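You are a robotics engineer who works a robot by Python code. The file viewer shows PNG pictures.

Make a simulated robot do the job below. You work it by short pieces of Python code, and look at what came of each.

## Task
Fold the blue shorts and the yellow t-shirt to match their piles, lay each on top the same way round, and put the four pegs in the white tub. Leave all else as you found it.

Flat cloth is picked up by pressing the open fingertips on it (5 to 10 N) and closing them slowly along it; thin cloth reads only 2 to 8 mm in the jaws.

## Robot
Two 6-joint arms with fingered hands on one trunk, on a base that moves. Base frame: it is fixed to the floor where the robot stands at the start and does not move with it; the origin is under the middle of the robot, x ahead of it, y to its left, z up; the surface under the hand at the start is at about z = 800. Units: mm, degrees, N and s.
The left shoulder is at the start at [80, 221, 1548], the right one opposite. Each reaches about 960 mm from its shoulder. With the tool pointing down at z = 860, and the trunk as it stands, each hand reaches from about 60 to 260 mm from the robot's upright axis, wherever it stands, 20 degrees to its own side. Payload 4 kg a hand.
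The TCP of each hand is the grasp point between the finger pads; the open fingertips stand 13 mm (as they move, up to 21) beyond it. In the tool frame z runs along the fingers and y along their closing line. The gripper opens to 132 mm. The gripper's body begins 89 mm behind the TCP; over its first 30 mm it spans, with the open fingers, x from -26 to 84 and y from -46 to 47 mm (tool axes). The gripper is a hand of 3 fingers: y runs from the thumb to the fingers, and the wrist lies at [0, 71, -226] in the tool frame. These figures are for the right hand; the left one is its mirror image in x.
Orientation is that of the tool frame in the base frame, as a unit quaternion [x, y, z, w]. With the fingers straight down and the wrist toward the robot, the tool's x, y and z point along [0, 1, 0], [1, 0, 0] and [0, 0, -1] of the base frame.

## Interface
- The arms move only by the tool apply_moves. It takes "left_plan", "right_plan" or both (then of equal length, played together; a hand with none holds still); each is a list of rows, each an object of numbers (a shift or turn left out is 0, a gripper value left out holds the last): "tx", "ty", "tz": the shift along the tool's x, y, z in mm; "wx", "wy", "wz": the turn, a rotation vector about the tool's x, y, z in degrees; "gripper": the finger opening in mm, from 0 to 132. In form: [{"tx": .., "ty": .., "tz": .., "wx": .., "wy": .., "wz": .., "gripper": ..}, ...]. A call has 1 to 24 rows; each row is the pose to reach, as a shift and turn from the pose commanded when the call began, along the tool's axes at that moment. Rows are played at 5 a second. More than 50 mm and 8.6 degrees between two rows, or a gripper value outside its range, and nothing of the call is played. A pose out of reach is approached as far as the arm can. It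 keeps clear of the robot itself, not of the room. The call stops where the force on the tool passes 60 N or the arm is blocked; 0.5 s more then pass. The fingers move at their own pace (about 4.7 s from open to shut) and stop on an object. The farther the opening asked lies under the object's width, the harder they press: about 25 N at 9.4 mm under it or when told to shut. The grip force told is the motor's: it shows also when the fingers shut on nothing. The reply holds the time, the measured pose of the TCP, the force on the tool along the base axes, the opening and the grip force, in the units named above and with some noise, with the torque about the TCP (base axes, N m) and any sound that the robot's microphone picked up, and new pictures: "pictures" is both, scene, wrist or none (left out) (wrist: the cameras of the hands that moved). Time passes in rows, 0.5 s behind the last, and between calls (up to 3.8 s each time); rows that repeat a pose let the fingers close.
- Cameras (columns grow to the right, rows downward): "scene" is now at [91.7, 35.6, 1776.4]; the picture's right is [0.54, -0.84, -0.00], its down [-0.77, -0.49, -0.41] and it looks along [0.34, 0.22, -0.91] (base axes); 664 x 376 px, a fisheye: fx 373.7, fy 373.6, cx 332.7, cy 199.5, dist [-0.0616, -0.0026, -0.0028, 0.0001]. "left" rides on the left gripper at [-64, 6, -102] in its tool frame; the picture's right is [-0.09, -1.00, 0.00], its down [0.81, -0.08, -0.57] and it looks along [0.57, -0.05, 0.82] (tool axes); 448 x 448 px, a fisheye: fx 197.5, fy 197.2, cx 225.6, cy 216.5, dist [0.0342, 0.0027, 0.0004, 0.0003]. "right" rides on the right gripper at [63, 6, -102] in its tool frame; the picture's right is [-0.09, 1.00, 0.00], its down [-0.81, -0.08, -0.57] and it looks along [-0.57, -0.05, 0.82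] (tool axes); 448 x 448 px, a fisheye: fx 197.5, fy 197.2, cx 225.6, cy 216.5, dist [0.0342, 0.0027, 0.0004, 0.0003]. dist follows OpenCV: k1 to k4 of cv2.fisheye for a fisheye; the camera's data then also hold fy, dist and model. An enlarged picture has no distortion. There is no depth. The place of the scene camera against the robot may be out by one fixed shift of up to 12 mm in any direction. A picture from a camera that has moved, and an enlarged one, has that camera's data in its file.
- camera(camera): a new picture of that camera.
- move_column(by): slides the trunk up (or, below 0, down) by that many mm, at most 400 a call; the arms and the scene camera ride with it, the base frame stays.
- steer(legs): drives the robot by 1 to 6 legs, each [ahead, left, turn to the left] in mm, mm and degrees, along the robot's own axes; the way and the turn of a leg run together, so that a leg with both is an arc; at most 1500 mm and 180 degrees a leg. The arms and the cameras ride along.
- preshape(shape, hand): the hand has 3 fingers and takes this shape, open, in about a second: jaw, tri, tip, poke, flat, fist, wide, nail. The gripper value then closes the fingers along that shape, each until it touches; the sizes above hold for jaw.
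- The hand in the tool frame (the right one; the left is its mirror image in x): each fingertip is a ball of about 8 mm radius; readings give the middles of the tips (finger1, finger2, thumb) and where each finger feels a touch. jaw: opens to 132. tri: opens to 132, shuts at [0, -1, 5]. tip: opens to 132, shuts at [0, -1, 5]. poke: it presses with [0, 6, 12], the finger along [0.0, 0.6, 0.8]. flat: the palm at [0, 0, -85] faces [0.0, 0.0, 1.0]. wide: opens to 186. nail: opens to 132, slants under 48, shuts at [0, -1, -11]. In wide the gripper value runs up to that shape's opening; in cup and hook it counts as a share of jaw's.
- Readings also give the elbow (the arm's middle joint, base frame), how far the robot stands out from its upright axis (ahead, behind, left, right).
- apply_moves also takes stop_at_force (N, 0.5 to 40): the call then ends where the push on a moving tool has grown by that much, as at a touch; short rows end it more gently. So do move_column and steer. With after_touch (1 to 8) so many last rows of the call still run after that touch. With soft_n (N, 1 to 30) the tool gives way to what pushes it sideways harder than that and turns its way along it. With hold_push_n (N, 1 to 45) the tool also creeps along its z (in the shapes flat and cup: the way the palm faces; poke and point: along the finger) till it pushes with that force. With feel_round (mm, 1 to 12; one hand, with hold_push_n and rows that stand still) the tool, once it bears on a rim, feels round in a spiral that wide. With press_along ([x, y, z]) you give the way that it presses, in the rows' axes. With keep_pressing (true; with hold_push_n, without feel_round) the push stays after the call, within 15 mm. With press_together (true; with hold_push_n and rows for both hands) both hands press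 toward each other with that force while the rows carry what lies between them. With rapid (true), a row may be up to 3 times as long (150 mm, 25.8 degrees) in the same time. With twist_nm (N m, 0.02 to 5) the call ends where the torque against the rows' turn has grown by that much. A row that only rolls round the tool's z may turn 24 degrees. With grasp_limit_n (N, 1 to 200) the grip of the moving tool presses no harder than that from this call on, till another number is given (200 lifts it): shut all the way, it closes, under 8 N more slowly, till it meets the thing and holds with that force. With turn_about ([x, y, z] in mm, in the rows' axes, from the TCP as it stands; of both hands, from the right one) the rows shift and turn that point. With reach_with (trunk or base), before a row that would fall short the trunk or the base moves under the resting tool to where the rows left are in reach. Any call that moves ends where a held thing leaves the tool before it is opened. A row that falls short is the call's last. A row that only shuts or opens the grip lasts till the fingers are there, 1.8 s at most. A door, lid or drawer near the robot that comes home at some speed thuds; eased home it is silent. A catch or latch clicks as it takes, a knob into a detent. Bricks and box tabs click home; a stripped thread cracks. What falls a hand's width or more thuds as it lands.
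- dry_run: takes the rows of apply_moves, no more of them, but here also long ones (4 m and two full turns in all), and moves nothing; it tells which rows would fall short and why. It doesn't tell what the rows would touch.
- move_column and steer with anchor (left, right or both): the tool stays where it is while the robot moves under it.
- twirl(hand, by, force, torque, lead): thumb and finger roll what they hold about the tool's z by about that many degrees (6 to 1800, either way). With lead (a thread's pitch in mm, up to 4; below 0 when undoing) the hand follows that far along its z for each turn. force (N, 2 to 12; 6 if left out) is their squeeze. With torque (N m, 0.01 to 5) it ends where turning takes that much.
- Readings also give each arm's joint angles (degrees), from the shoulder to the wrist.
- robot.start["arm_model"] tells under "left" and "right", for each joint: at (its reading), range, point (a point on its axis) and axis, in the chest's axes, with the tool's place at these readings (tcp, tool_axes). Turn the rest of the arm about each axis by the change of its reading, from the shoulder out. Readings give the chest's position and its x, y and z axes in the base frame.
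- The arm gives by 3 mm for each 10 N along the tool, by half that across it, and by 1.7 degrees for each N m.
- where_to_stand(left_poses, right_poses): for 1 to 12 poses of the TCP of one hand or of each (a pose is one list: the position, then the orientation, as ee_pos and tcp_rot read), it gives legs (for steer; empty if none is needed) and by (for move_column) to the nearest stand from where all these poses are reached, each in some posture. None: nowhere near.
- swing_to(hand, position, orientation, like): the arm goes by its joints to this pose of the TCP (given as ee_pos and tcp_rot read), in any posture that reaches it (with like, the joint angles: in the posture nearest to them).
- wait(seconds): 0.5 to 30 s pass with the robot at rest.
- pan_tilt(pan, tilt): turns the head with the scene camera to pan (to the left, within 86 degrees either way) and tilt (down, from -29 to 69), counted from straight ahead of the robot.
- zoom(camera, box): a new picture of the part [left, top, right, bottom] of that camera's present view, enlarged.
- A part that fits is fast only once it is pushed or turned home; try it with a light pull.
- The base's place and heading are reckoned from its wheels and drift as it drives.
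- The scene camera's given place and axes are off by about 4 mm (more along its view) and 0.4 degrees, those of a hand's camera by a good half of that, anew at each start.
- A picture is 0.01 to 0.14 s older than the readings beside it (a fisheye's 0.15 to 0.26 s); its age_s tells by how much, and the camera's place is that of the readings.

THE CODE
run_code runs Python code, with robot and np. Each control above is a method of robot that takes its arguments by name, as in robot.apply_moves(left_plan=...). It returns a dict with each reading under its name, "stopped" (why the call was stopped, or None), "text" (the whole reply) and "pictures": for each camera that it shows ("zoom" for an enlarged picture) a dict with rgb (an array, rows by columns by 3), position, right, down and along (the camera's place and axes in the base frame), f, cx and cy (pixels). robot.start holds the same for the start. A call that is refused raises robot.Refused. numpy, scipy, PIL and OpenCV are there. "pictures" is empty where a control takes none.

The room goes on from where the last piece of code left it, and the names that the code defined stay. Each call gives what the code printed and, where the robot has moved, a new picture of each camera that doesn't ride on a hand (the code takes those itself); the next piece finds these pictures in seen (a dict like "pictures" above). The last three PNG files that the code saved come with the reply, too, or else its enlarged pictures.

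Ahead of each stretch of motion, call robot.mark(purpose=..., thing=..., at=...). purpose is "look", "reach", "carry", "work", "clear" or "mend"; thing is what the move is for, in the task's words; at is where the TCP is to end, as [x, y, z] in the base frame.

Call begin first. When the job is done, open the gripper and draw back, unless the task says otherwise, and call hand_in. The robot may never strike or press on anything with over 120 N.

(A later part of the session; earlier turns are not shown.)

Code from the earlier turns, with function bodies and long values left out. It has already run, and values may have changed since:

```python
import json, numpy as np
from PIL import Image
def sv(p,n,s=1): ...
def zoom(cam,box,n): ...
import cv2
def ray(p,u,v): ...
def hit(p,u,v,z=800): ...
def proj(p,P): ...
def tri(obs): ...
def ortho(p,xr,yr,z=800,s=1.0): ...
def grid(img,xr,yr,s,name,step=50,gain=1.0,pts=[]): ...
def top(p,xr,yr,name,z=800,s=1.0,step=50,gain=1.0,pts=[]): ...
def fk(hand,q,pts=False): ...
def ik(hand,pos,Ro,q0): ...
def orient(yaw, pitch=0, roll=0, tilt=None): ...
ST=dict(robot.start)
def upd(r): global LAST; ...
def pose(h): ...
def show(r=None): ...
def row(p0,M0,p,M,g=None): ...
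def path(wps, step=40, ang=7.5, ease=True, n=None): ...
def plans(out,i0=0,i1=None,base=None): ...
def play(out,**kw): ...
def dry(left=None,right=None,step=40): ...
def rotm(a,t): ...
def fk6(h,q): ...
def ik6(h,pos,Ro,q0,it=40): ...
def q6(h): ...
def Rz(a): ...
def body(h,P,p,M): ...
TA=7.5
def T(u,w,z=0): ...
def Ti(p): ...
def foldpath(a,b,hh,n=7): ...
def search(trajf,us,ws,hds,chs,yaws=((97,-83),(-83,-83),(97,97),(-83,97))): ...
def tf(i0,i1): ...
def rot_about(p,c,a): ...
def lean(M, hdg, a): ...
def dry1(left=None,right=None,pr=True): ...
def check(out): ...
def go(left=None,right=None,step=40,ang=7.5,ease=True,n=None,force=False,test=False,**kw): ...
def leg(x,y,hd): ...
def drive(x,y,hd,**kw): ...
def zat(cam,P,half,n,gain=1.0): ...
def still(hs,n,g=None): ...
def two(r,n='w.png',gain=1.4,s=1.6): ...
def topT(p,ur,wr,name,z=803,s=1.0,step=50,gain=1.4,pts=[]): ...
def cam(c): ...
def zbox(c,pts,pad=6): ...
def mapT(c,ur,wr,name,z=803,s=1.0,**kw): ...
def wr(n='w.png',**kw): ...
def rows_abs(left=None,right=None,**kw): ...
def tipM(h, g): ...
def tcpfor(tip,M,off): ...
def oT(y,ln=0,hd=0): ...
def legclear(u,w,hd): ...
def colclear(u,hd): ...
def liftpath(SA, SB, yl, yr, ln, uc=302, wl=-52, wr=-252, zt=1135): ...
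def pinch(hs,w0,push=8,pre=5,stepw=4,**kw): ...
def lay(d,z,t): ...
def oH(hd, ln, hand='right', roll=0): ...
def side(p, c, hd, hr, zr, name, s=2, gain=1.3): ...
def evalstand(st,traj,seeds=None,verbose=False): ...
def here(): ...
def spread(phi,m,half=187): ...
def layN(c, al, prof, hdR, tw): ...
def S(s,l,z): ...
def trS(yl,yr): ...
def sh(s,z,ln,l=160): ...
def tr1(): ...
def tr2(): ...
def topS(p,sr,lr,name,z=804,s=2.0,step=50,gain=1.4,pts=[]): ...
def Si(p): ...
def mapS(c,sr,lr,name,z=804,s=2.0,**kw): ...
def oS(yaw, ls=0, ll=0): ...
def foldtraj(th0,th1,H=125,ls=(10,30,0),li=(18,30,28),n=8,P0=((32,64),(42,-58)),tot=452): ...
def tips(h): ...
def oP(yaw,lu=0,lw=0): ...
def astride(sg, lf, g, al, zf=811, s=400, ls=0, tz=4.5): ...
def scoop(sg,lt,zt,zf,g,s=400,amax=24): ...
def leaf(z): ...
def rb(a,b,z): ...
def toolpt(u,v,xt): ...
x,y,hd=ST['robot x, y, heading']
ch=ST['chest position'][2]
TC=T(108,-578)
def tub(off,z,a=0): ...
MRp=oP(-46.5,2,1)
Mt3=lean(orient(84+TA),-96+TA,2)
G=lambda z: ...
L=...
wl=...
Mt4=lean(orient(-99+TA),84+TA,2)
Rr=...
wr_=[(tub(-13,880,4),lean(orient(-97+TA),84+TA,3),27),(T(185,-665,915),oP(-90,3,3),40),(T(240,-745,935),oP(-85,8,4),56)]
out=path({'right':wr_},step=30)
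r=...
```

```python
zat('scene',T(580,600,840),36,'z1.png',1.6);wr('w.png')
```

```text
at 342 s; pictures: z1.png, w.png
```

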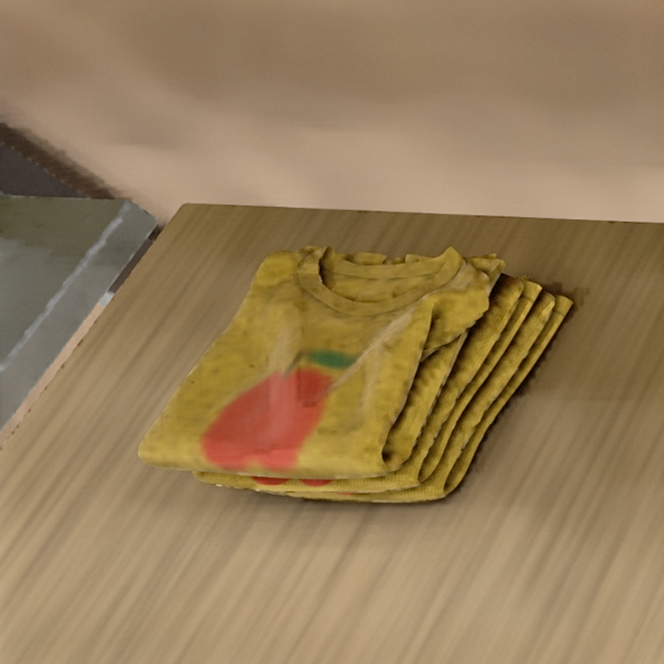

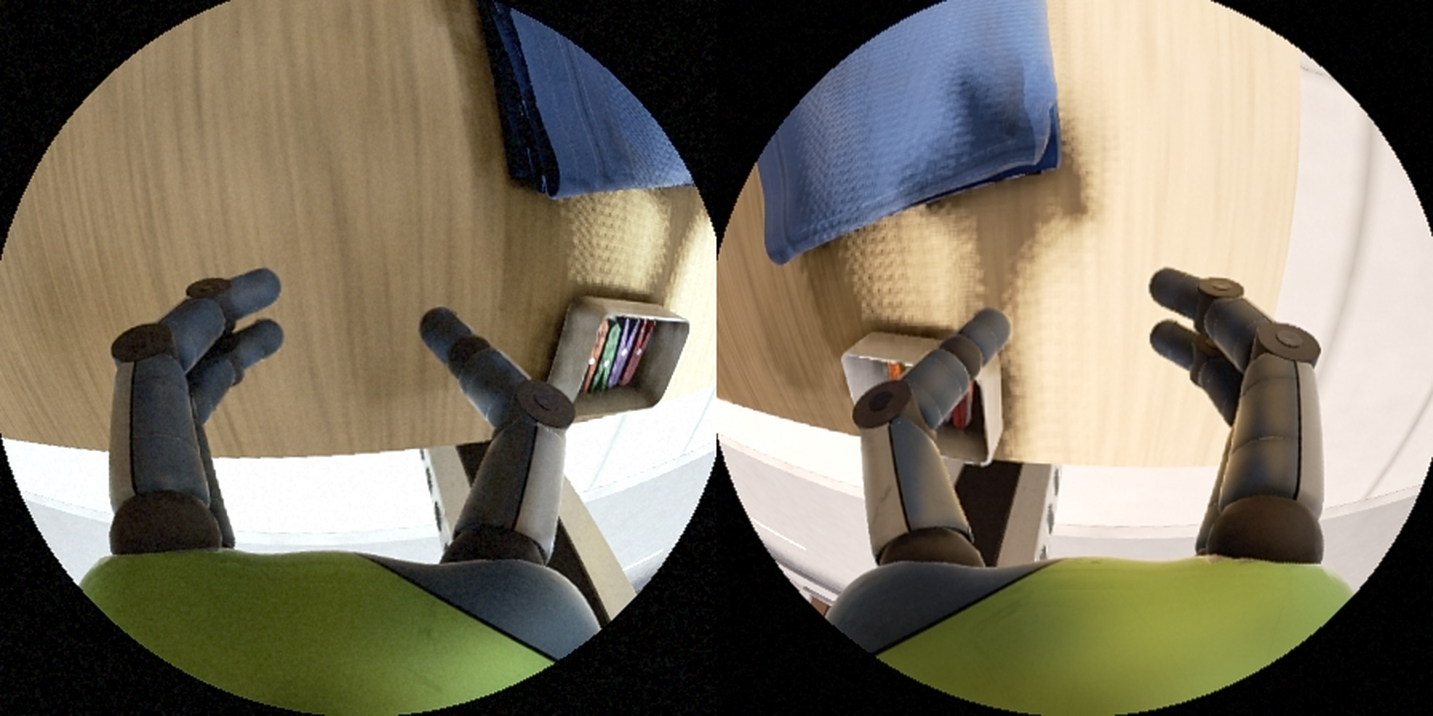

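```python
zs=zat('scene',T(580,600,850),26,'z1.png',1.6)
cp=np.array(zs['position']);chp=np.array(ST['chest position']);off=Rz(-hd)@(cp-np.array([x,y,chp[2]]))
c0=np.array([182.5,573.2,1435.1])+Rz(12.2)@off
im=zs['rgb'].astype(float);m=(im[...,1]>im[...,0]*1.1)&(im[...,1]>im[...,2]*1.25)
n,lab,st,ce=cv2.connectedComponentsWithStats(m.astype(np.uint8));i=1+np.argmax(st[1:,4]);print(ce[i],st[i],zs['rgb'].shape)
def tri2(P0,uv):
    A=np.zeros((3,3));b=np.zeros(3)
    for o,d in((c0,(P0-c0)/np.linalg.norm(P0-c0)),(cp,ray(zs,*uv))):
        M=np.eye(3)-np.outer(d,d);A+=M;b+=M@o
    X=np.linalg.solve(A,b);return Ti(X)[:2].round(),X[2].round(1)
print('leaf',tri2(T(579,586,850),ce[i]))
```

```text
[308.6084788  363.95261845] [281 354  58  22 802] (664, 664, 3)
leaf (array([548., 584.]), np.float64(889.0))
at 342 s; pictures: z1.png
```

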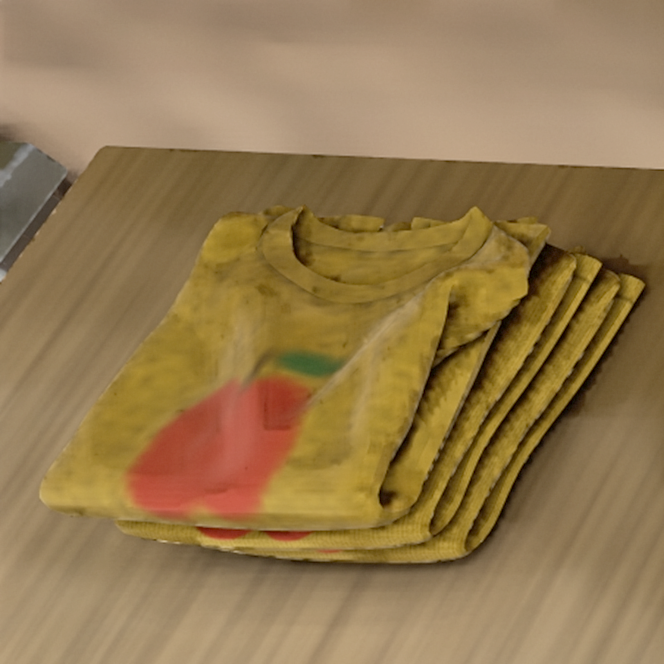

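```python
for nm,P0,uv in(('pile apple L',(465,617),(222,538)),('pile apple R',(465,582),(288,540)),('my tip R',(696,556),(476,206)),('my tip L',(692,666),(302,208)),('my fold L',(477,698),(42,500)),('my neck front',(622,606),(345,302)),('my apple bottom notch',(484,604),(205,500)),('my apple top notch',(562,606),(243,388))):
    print(nm,tri2(T(*P0,850),uv))
```

```text
pile apple L (array([458., 617.]), np.float64(851.9))
pile apple R (array([459., 582.]), np.float64(850.5))
my tip R (array([665., 556.]), np.float64(882.0))
my tip L (array([663., 661.]), np.float64(877.9))
my fold L (array([460., 693.]), np.float64(876.4))
my neck front (array([599., 604.]), np.float64(874.8))
my apple bottom notch (array([463., 602.]), np.float64(880.5))
my apple top notch (array([527., 602.]), np.float64(895.8))
at 342 s; pictures: none, as the robot has not moved
```

```python
def pat(hdg,ln): return lean(orient(hdg+180+TA),hdg+TA,ln)
for u,w in((-70,380),(-70,430),(-60,470)):
    p=T(u,w)
    for hdg in(-50,-60,-75):
        print(u,w,hdg,evalstand((p[0],p[1],3+TA,ch),{'left':[(T(400,640,935),pat(hdg,20)),(T(545,585,915),pat(hdg,36)),(T(545,585,862),pat(hdg,36)),(T(585,580,862),pat(hdg,36))]}),legclear(u,w,3))
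```

```text
-70 380 -50 (0.1, 1000000000, 65, 16) 217
-70 380 -60 (15.6, 1000000000, 71, -8) 217
-70 380 -75 (22.2, 1000000000, 83, 14) 217
-70 430 -50 (0.4, 1000000000, 63, 23) 167
-70 430 -60 (6.2, 1000000000, 66, -5) 167
-70 430 -75 (13.6, 1000000000, 74, -8) 167
-60 470 -50 (0.4, 1000000000, 62, 30) 128
-60 470 -60 (0.2, 1000000000, 64, 13) 128
-60 470 -75 (31.6, 1000000000, 68, -8) 128
at 342 s; pictures: none, as the robot has not moved
```

```python
robot.mark(purpose='reach',thing='yellow t-shirt',at=T(537,590,915).tolist())
p=T(-70,410);r=drive(p[0],p[1],3+TA)
z0=mapT('scene',(420,740),(460,760),'b.png',z=870,s=2.5,step=20)
wl=[(T(400,610,935),pat(-70,24),20),(T(520,592,925),pat(-50,36),2)]
if go(left=wl,test=True):
    r=go(left=wl,pictures='wrist');show();wr()
    zat('right',T(560,600,860),60,'z2.png',1.7)
```

```text
leg [120.2 947.2   0. ]
10 rows every row is in reach
left [747.8 707.2 924.9] yaw 137 z [ 0.43 -0.4  -0.81] F [0.0, 0.4, 1.0] w 0.0 g 7.0 q [12, 5, 0, 75, 79, -64, 86]
right [595.3 296.5 935.5] yaw -78 z [ 0.13  0.09 -0.99] F [0.6, 0.1, 1.1] w 55.4 g 0.0 q [19, -17, 0, 112, 44, -102, 73]
t 349.6 base [195.6, 452.4, 10.3] chest 1529.2 stopped: None
   left joints allow a turn about the tool's z of [290.0, -60.0]
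at 350 s; pictures: scene, b.png, w.png, z2.png
```

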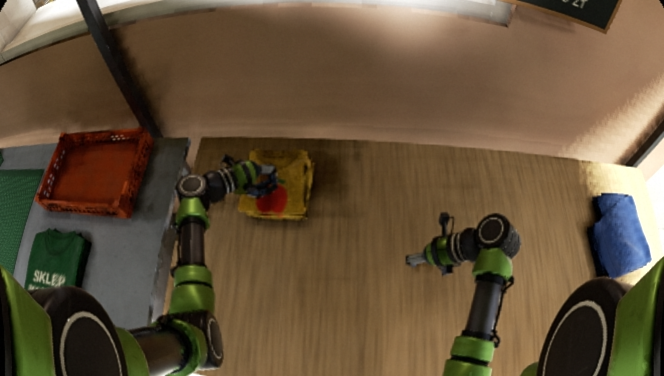

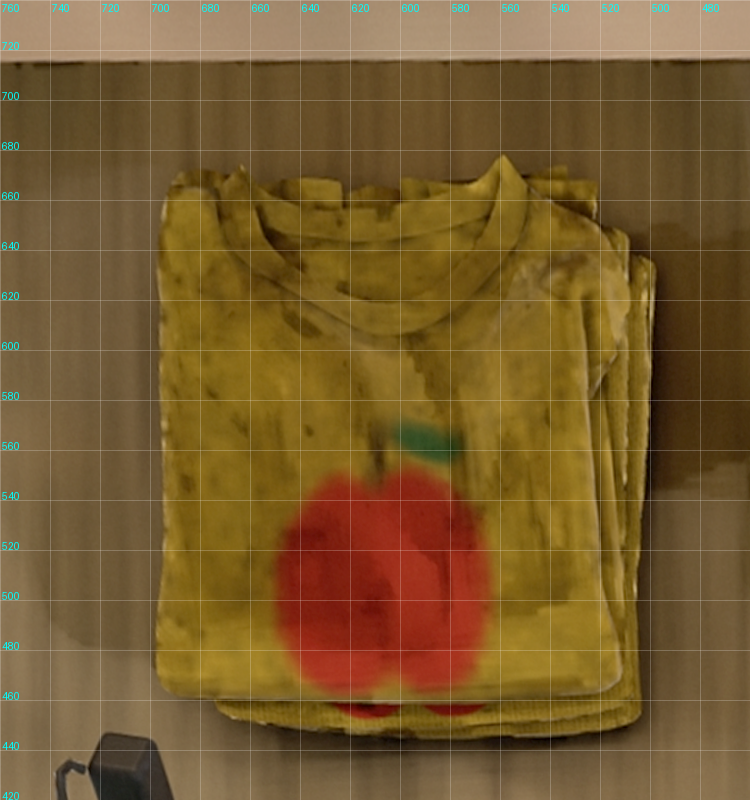

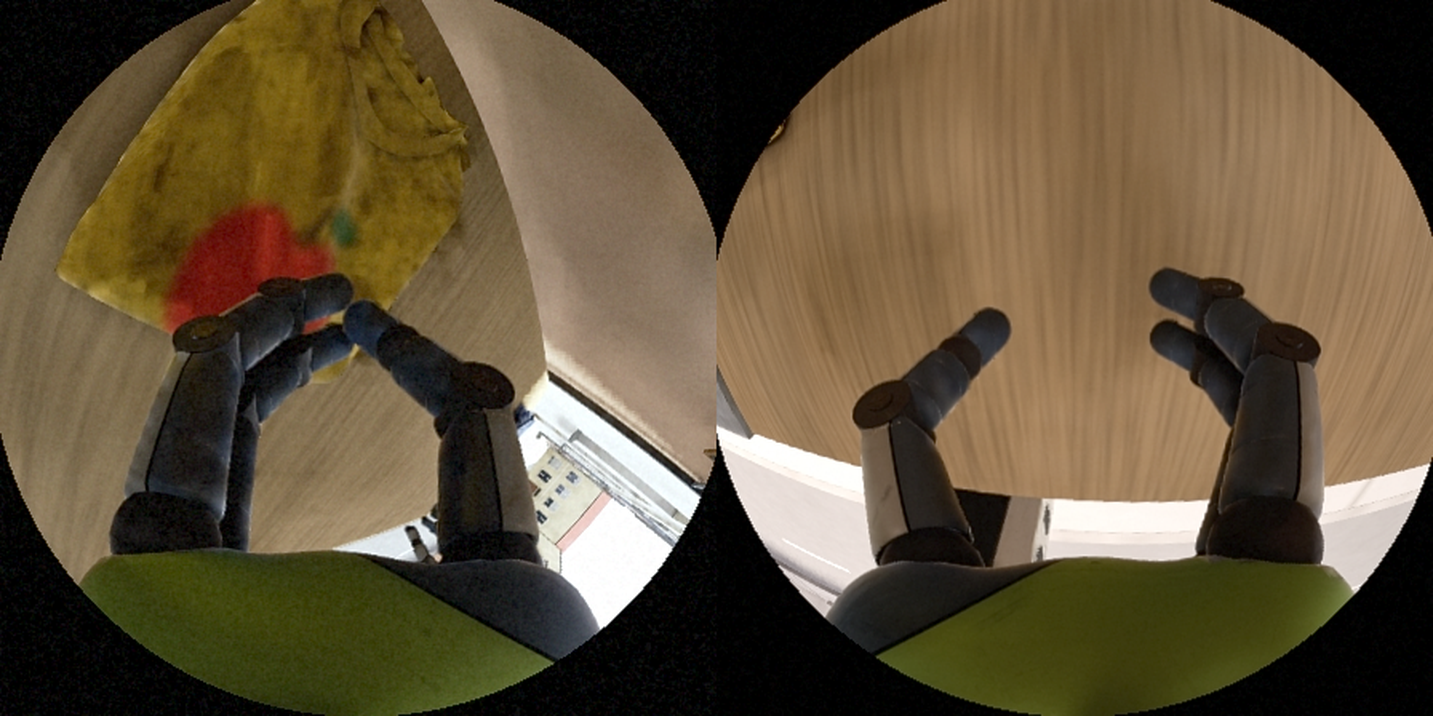

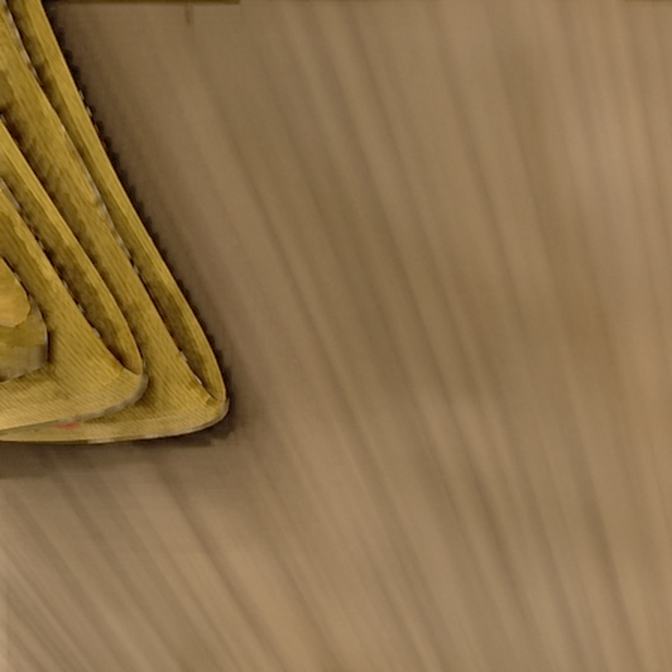

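```python
def leafc(z):
    im=z['rgb'].astype(float);m=(im[...,1]>im[...,0]*1.12)&(im[...,1]>im[...,2]*1.15)&(im[...,1]>18)
    c=proj(z,T(558,588,875));n,lab,st,ce=cv2.connectedComponentsWithStats(m.astype(np.uint8))
    i=max(range(1,n),key=lambda i:st[i,4]-0.1*np.sum((ce[i]-c)**2));return ce[i]
za=zat('left',T(558,588,878),45,'z1.png',1.6)
X,e=tri([(za,*leafc(za)),(z0,*leafc(z0))]);print('leaf before',Ti(X).round(),X[2].round(1),e)
robot.mark(purpose='work',thing='yellow t-shirt',at=T(543,589,872).tolist())
Mp=pat(-50,36)
r=rows_abs(left=[(T(538,590,910),Mp,2),(T(543,589,895),Mp,2),(T(543,589,885),Mp,2),(T(543,589,877),Mp,2),(T(543,589,871),Mp,2),(T(543,589,866),Mp,2),(T(543,589,862),Mp,2)],stop_at_force=8,pictures='wrist');show();two(r)
```

```text
leaf before [556. 589.   0.] 875.0 [3.3, 3.3]
STOP stopped in row 7 (left hand): the force on the tool changed by as much as was asked; the commanded pose now lies on the row's line, as far along as the tool got
left [772.  706.2 866.9] yaw 138 z [ 0.43 -0.39 -0.81] F [-0.2, 0.2, 5.5] w 0.0 g 10.1 q [10, 13, 0, 55, 86, -60, 72]
right [595.8 296.4 935.3] yaw -78 z [ 0.13  0.09 -0.99] F [0.5, 0.0, 1.0] w 55.4 g 0.1 q [19, -17, 0, 112, 44, -102, 73]
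t 353.6 base [195.6, 452.4, 10.3] chest 1529.2 stopped: stopped in row 7 (left hand): the force on the tool changed by as much as was asked; the commanded pose now lies on the row's line, as far along as the tool got
   left joints allow a turn about the tool's z of [280.0, -50.0]
   stopped in row 7 (left hand) the force on the tool changed by as much as was asked; the commanded pose now lies on the row's line, as far along as the tool got
at 354 s; pictures: scene, z1.png, w.png
```

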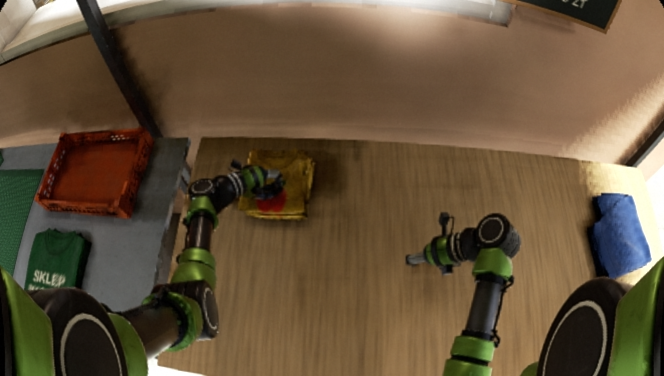

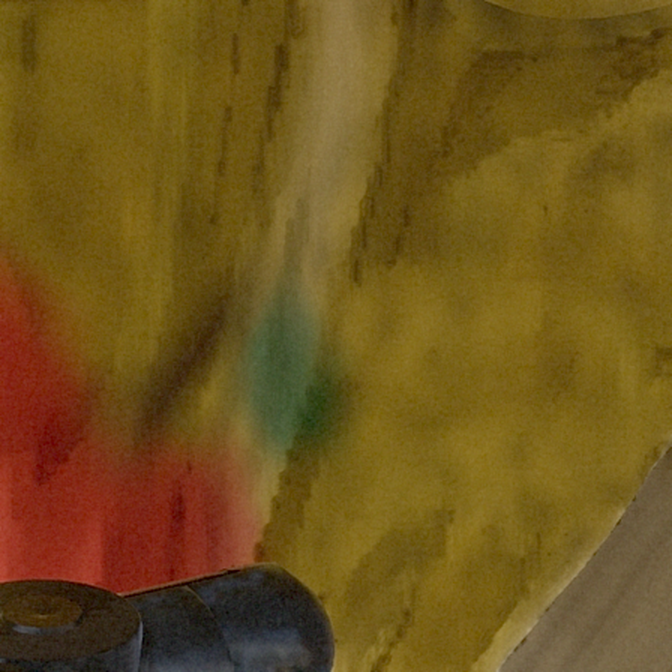

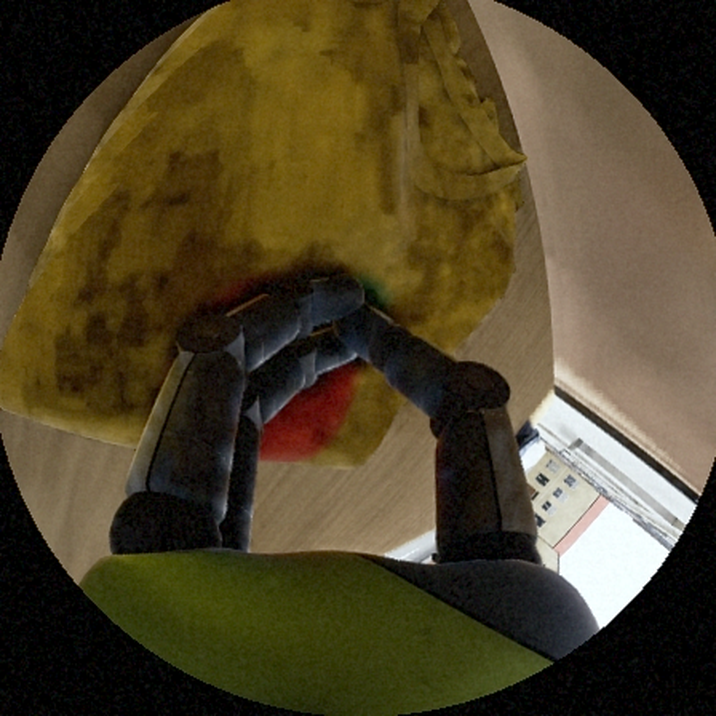

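```python
r=rows_abs(left=[(T(543,589,878),Mp,2),(T(541,590,895),Mp,2),(T(532,591,912),Mp,2),(T(520,592,925),Mp,2)],pictures='wrist');show();two(r)
zb=zat('left',T(558,588,878),45,'z1.png',1.6);print(leafc(za),leafc(zb))
z1_=mapT('scene',(420,740),(460,760),'b.png',z=870,s=2.5,step=20)
X,e=tri([(zb,*leafc(zb)),(z0,*leafc(z0))]);print('leaf after (old head ray)',Ti(X).round(),X[2].round(1),e)
```

```text
left [748.7 705.2 923.2] yaw 137 z [ 0.44 -0.4  -0.81] F [0.7, 0.2, 0.4] w 0.0 g 3.4 q [12, 5, 0, 75, 79, -63, 86]
right [595.7 296.5 935.3] yaw -78 z [ 0.13  0.09 -0.99] F [0.6, -0.5, 1.0] w 55.4 g 0.1 q [19, -17, 0, 112, 44, -102, 73]
t 357.1 base [195.6, 452.4, 10.3] chest 1529.2 stopped: None
   left joints allow a turn about the tool's z of [290.0, -50.0]
[191.156875  255.1284375] [183.28016583 259.28976653]
leaf after (old head ray) [555. 589.   0.] 874.9 [4.1, 4.1]
at 357 s; pictures: scene, w.png, z1.png, b.png
```

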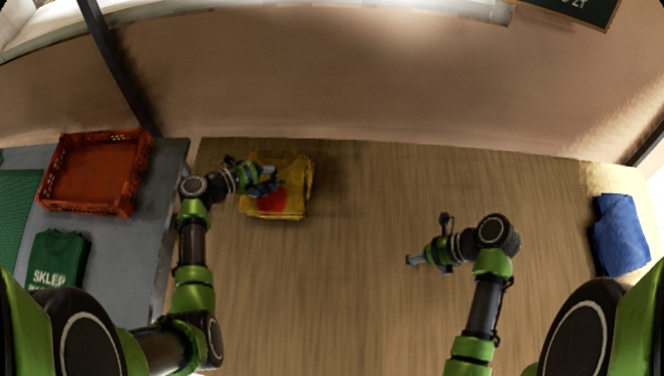

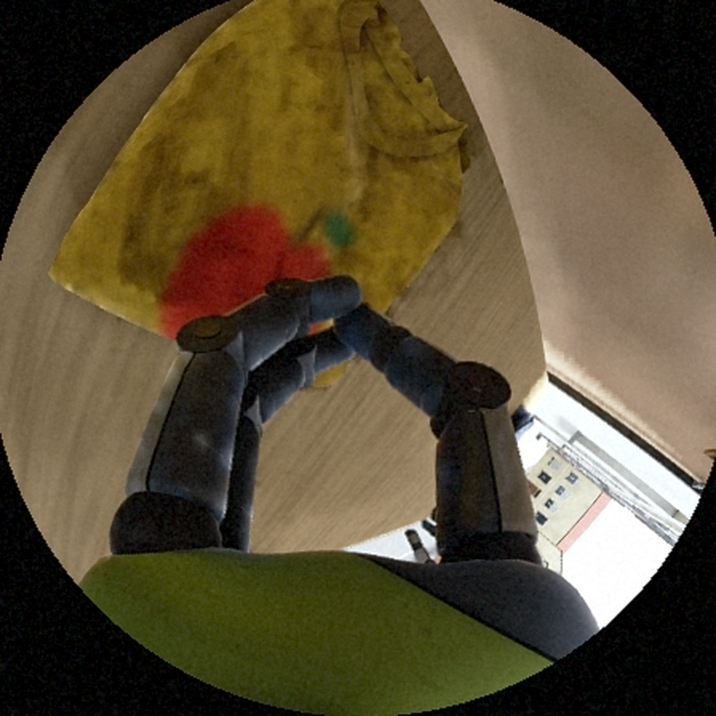

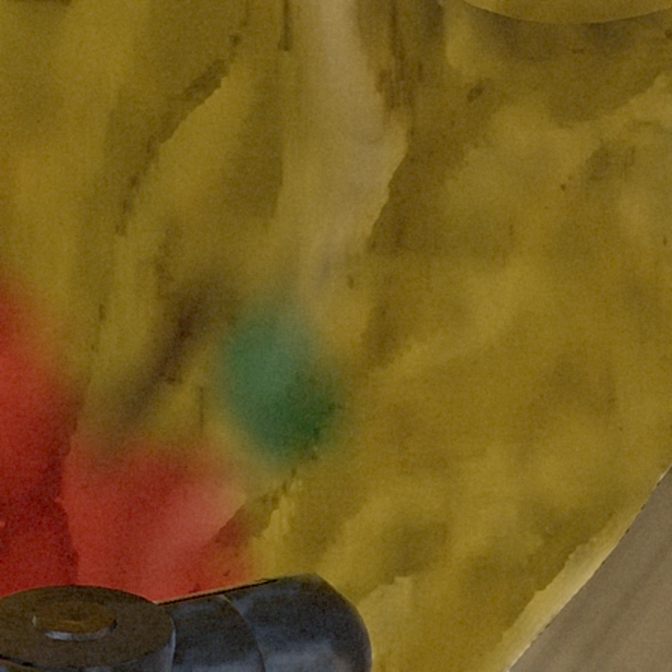

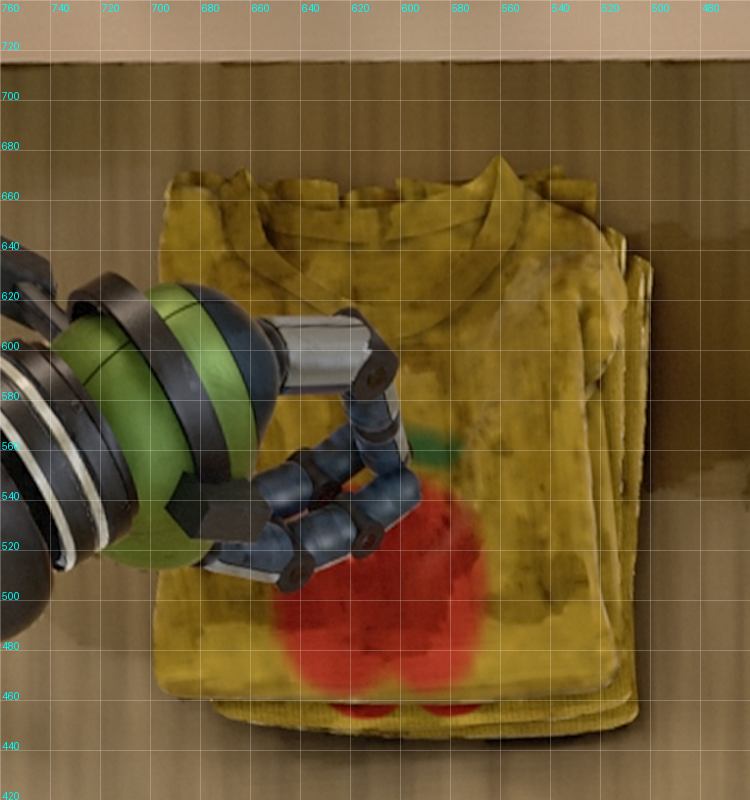

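```python
robot.mark(purpose='clear',thing='yellow t-shirt',at=T(300,640,945).tolist())
wl=[(T(420,615,942),pat(-65,26),30),(T(300,640,945),oP(90,12,-8),56)]
if go(left=wl,test=True):
    r=go(left=wl);show()
    z2=mapT('scene',(420,740),(460,760),'b.png',z=862,s=2.5,step=20)
    Image.fromarray(cam('scene')['rgb']).resize((1328,752),Image.LANCZOS).save('s.png')
```

```text
8 rows every row is in reach
left [523.  724.7 946. ] yaw 97 z [ 0.22 -0.12 -0.97] F [0.8, 0.5, 0.4] w 55.4 g 0.1 q [20, -17, 0, 113, 50, -103, 71]
right [595.5 296.4 935.4] yaw -78 z [ 0.13  0.09 -0.99] F [0.3, -0.3, 0.9] w 55.4 g 0.0 q [19, -17, 0, 112, 44, -102, 73]
t 359.3 base [195.6, 452.4, 10.3] chest 1529.2 stopped: None
   left joints allow a turn about the tool's z of [20.0, -30.0]
at 359 s; pictures: scene, b.png, s.png
```

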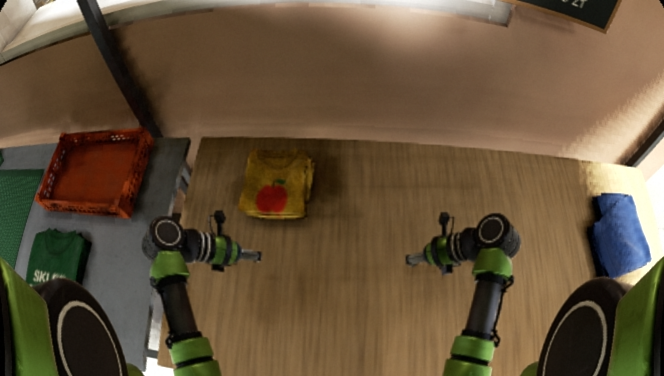

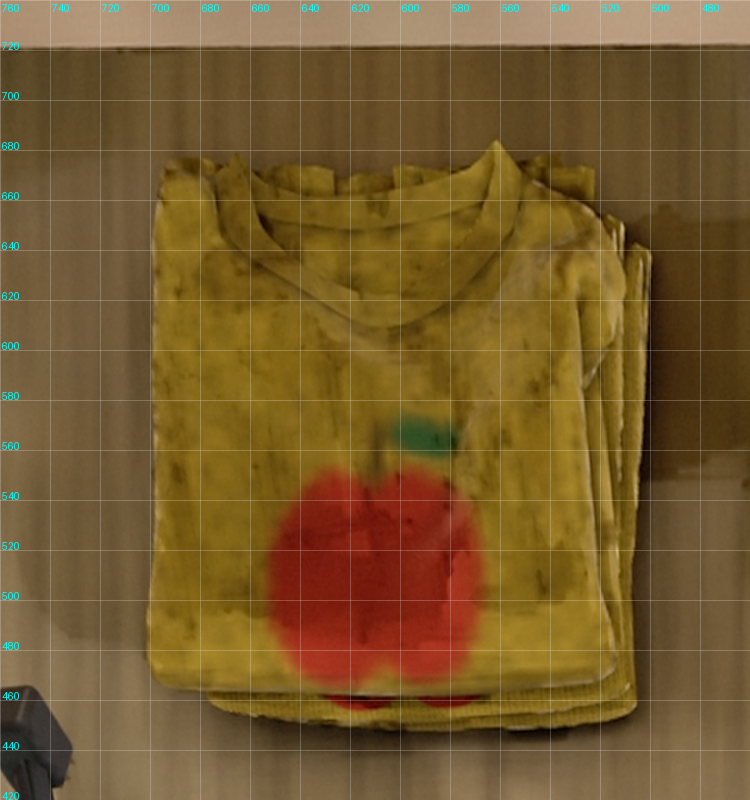

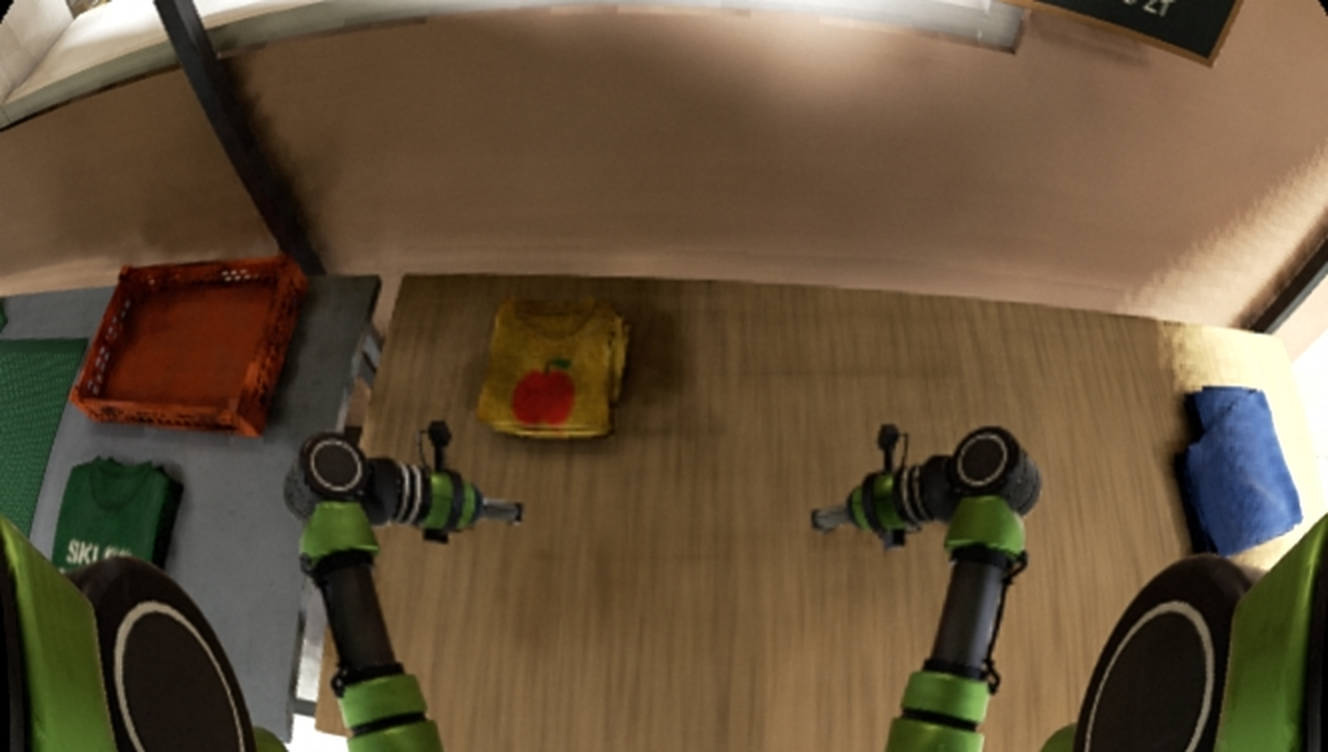

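Request:
hand_in()

```text
Handed in.
```

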